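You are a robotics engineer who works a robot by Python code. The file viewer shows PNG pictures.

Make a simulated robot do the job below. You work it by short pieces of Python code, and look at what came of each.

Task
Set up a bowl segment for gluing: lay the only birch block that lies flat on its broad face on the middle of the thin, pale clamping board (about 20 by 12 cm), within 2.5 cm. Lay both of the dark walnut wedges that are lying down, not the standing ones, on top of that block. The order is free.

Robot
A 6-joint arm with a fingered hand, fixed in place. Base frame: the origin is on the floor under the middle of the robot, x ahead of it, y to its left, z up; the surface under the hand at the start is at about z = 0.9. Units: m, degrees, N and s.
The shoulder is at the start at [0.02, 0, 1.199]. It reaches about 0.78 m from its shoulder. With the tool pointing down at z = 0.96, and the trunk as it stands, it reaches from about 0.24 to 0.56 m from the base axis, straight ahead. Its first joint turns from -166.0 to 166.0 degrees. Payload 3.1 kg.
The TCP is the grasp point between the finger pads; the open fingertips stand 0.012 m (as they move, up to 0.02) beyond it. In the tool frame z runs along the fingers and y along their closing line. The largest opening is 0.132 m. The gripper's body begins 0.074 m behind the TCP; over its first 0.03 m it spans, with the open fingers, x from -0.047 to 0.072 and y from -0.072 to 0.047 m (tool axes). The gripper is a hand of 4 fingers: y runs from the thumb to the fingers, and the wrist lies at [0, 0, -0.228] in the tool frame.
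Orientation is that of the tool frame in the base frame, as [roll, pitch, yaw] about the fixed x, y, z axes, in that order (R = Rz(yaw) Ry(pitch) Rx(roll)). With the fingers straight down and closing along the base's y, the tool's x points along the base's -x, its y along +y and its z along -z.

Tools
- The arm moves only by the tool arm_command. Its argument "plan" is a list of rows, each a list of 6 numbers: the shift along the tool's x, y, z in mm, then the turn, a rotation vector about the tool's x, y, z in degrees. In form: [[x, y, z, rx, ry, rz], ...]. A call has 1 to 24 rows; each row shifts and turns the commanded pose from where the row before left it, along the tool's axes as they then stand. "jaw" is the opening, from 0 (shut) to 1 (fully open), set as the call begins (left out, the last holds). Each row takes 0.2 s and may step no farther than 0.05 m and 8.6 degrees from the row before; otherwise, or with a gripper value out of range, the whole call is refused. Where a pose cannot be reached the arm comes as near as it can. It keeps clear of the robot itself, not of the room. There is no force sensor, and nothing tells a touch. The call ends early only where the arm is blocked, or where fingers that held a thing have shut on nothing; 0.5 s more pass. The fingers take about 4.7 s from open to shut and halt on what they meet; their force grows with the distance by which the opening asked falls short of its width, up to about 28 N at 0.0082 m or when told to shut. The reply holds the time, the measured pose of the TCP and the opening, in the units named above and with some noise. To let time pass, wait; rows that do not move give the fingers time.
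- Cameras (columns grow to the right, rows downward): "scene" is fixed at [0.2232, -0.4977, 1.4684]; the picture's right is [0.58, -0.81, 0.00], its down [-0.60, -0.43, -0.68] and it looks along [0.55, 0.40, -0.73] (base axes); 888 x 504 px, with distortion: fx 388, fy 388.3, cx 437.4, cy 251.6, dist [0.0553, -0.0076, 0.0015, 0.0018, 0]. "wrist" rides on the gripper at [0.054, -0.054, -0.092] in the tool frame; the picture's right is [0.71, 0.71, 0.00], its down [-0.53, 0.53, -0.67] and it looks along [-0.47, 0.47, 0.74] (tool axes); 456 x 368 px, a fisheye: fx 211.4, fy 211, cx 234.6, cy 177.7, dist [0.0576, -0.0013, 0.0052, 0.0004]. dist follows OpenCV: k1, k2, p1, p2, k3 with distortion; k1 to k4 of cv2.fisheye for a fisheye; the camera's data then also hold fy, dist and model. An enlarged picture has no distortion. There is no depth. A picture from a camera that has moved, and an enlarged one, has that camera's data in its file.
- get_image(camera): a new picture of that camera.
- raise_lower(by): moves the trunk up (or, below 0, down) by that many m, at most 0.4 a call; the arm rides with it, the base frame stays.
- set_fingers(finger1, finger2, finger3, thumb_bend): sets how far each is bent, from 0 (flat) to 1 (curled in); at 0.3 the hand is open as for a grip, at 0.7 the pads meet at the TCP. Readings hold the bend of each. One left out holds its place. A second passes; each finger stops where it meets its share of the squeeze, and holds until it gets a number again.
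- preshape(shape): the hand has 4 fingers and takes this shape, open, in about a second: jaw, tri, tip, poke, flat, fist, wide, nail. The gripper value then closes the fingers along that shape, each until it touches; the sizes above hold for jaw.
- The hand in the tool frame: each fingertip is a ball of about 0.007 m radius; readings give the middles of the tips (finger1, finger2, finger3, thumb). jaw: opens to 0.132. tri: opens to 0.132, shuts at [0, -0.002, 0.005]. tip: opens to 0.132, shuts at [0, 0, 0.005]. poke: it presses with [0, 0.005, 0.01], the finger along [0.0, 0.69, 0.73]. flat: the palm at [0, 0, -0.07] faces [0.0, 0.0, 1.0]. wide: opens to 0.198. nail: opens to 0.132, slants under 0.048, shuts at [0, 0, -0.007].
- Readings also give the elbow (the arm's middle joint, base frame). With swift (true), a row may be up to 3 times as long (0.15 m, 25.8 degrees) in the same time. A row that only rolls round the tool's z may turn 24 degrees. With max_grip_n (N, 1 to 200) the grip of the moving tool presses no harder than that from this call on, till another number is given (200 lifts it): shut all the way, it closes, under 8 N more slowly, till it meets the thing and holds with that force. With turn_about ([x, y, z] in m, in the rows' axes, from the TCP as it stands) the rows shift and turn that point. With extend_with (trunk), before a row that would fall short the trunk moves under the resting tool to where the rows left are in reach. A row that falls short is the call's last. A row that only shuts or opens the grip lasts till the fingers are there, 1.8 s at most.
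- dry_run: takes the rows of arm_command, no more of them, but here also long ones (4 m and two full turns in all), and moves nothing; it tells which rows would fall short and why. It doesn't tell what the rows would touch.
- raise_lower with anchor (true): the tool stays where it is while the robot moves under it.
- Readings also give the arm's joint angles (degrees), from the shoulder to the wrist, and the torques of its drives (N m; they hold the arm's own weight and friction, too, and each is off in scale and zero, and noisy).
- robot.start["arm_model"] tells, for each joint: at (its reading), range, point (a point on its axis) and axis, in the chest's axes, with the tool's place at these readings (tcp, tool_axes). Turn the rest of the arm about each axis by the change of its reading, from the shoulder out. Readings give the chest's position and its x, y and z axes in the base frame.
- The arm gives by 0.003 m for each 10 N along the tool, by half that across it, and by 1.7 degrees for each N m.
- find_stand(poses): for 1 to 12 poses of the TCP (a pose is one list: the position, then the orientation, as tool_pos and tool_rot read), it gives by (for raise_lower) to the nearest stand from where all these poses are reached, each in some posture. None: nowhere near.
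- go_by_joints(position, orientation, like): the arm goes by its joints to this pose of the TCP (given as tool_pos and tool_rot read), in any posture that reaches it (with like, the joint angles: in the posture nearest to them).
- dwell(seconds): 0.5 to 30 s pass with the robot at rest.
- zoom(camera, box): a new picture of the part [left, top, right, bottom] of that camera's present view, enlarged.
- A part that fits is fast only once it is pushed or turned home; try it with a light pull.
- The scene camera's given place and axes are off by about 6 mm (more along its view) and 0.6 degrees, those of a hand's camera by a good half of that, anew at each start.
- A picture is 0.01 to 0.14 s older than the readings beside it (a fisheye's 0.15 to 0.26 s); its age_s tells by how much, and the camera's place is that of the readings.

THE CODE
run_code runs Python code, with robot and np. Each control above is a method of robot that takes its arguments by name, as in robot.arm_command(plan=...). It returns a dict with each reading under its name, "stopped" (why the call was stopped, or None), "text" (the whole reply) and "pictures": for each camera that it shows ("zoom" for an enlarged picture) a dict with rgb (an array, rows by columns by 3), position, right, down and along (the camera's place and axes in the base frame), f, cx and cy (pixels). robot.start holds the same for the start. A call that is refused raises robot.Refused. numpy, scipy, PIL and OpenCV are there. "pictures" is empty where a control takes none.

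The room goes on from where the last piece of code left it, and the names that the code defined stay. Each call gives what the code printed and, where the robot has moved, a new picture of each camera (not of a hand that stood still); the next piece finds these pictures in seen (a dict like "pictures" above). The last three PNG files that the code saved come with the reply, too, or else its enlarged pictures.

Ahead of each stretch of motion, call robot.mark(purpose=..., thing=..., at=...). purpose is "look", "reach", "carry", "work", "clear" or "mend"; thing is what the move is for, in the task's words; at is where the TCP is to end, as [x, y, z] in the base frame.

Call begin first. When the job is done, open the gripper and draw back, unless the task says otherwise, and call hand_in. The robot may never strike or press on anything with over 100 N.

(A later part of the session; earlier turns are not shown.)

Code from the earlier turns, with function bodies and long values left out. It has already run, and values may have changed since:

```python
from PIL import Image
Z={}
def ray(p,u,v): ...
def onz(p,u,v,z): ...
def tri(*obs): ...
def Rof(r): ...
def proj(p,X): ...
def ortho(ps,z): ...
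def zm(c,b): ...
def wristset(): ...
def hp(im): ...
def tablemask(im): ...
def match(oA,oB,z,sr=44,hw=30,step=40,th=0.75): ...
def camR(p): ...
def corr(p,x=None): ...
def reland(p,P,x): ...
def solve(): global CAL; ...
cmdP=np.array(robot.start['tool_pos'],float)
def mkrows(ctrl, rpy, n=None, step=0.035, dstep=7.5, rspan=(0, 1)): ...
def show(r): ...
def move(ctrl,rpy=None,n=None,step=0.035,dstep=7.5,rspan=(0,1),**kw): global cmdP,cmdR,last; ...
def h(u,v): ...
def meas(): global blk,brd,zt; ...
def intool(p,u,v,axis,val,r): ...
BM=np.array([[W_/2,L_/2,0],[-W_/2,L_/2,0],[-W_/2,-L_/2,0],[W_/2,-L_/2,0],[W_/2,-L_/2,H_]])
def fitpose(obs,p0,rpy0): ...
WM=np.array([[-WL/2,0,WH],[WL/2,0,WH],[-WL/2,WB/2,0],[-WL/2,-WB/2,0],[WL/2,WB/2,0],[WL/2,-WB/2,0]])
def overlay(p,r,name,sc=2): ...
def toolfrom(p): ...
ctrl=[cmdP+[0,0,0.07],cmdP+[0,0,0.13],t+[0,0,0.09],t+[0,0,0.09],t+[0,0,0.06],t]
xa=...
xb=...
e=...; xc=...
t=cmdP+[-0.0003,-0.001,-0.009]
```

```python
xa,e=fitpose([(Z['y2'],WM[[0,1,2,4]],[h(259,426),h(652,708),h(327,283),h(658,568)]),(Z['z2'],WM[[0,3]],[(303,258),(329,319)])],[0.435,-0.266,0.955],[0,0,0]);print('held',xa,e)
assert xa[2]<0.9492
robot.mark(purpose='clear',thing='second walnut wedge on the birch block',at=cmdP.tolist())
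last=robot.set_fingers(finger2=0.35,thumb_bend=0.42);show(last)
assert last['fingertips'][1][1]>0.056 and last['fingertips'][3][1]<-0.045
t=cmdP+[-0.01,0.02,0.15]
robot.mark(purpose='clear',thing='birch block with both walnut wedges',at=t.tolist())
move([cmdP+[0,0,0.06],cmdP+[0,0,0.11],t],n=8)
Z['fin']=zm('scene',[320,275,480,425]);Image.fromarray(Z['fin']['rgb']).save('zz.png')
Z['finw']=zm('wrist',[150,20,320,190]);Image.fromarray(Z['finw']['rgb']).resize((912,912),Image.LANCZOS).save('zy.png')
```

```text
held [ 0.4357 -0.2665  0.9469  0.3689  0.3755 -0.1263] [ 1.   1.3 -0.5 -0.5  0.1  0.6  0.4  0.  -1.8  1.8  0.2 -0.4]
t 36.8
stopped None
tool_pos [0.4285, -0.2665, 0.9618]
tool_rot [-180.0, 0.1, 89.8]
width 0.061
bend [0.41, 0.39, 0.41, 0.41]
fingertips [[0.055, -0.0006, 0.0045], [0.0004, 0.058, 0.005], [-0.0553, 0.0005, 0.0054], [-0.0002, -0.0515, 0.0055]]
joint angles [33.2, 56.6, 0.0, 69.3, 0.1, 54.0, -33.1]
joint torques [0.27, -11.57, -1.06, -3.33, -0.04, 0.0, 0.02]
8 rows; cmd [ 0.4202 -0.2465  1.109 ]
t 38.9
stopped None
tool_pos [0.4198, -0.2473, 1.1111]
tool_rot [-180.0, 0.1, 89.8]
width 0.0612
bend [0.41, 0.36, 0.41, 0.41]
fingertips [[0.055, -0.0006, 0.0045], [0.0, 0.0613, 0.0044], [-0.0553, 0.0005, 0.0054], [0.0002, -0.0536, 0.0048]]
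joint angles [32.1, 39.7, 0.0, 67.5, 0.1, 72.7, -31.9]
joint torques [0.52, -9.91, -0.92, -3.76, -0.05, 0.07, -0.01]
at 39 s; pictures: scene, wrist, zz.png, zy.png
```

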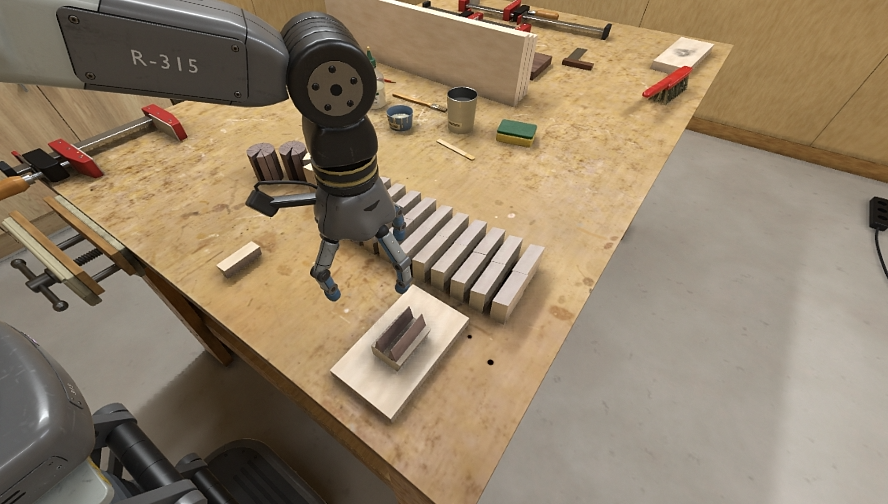

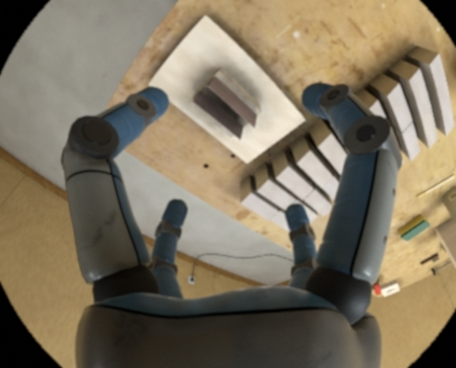

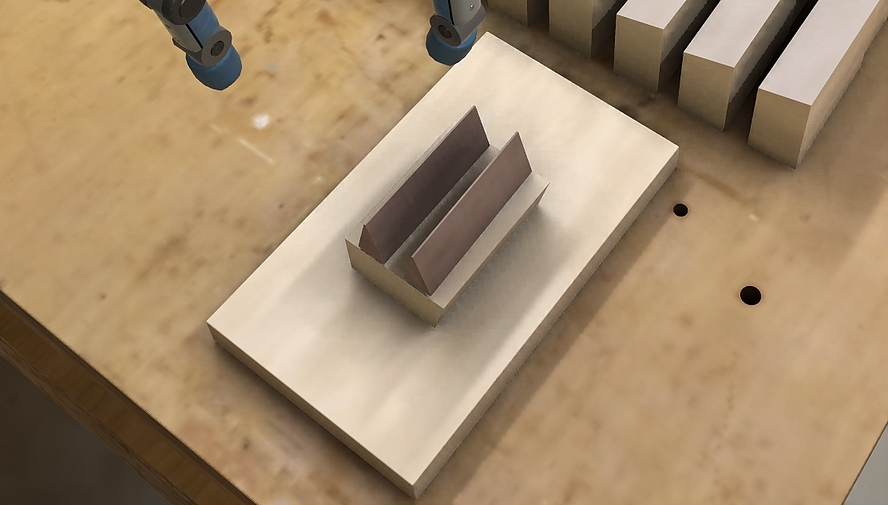

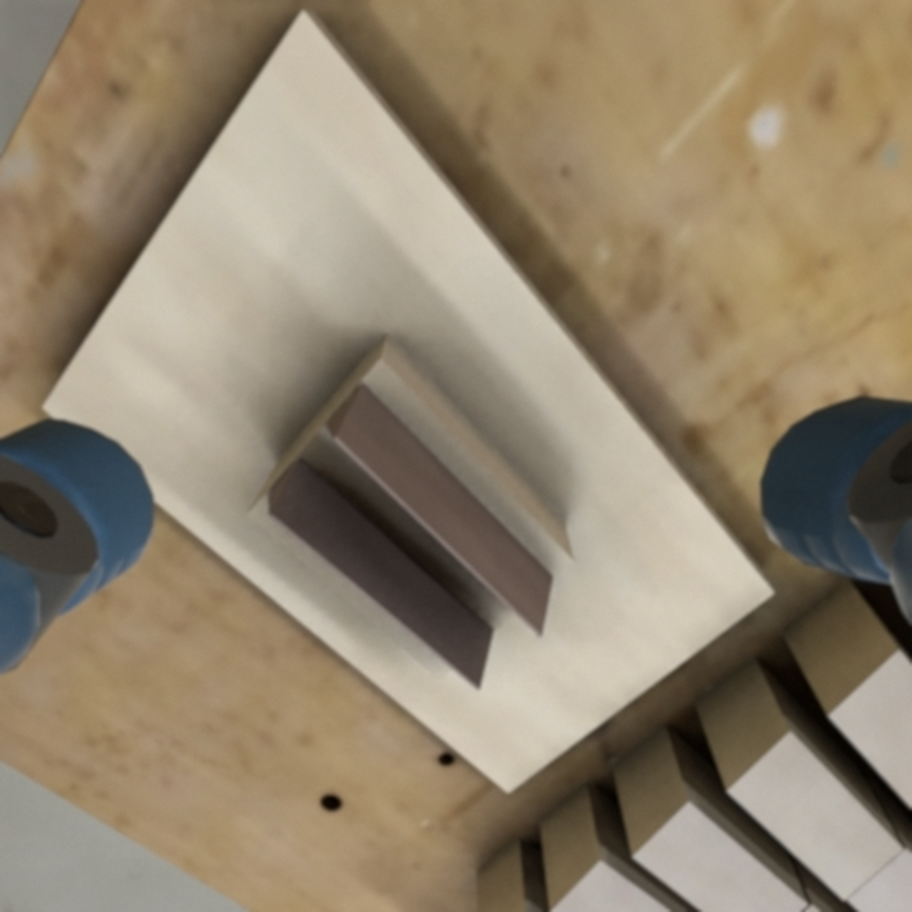

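```python
f=corr(Z['fin'])
B=np.array([onz(f,*uv,0.9203) for uv in [(488,32),(679,148),(413,487),(207,322)]]).mean(0)
K=np.array([onz(f,*uv,0.9465) for uv in [(344,239),(549,183)]]).mean(0)
print(B,K,np.linalg.norm((B-K)[:2]))
Image.fromarray(zm('scene',[480,10,740,150])['rgb']).save('far.png')
now=robot.get_image(camera='scene')['pictures']['scene']['rgb']
Image.fromarray(np.clip(np.abs(now.astype(int)-robot.start['pictures']['scene']['rgb'])*2,0,255).astype('u1')).save('diff.png')
```

```text
[ 0.4396 -0.2781  0.9203] [ 0.4351 -0.2796  0.9465] 0.004714297230195151
at 39 s; pictures: far.png, diff.png
```

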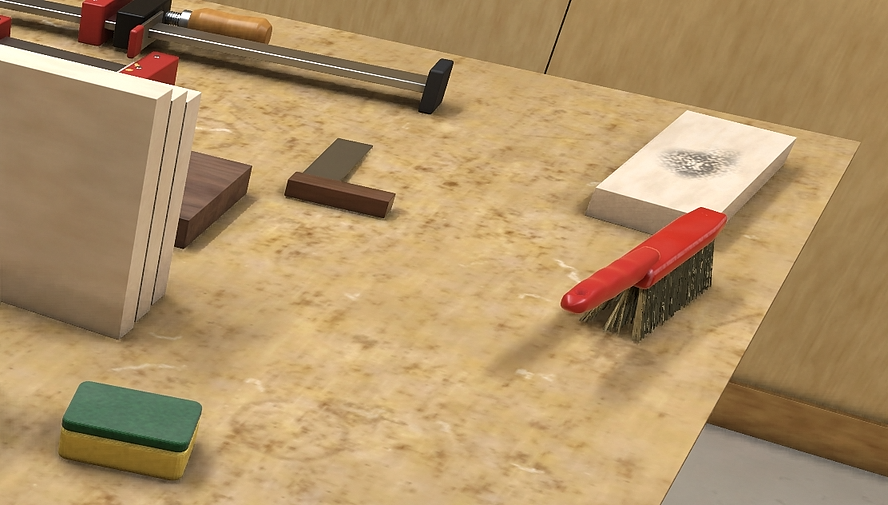

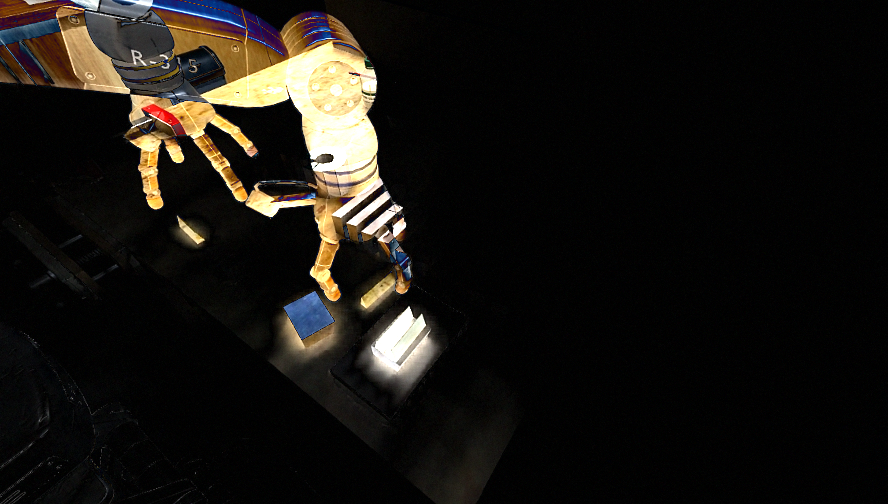

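Request:
hand_in()

```text
Handed in.
```

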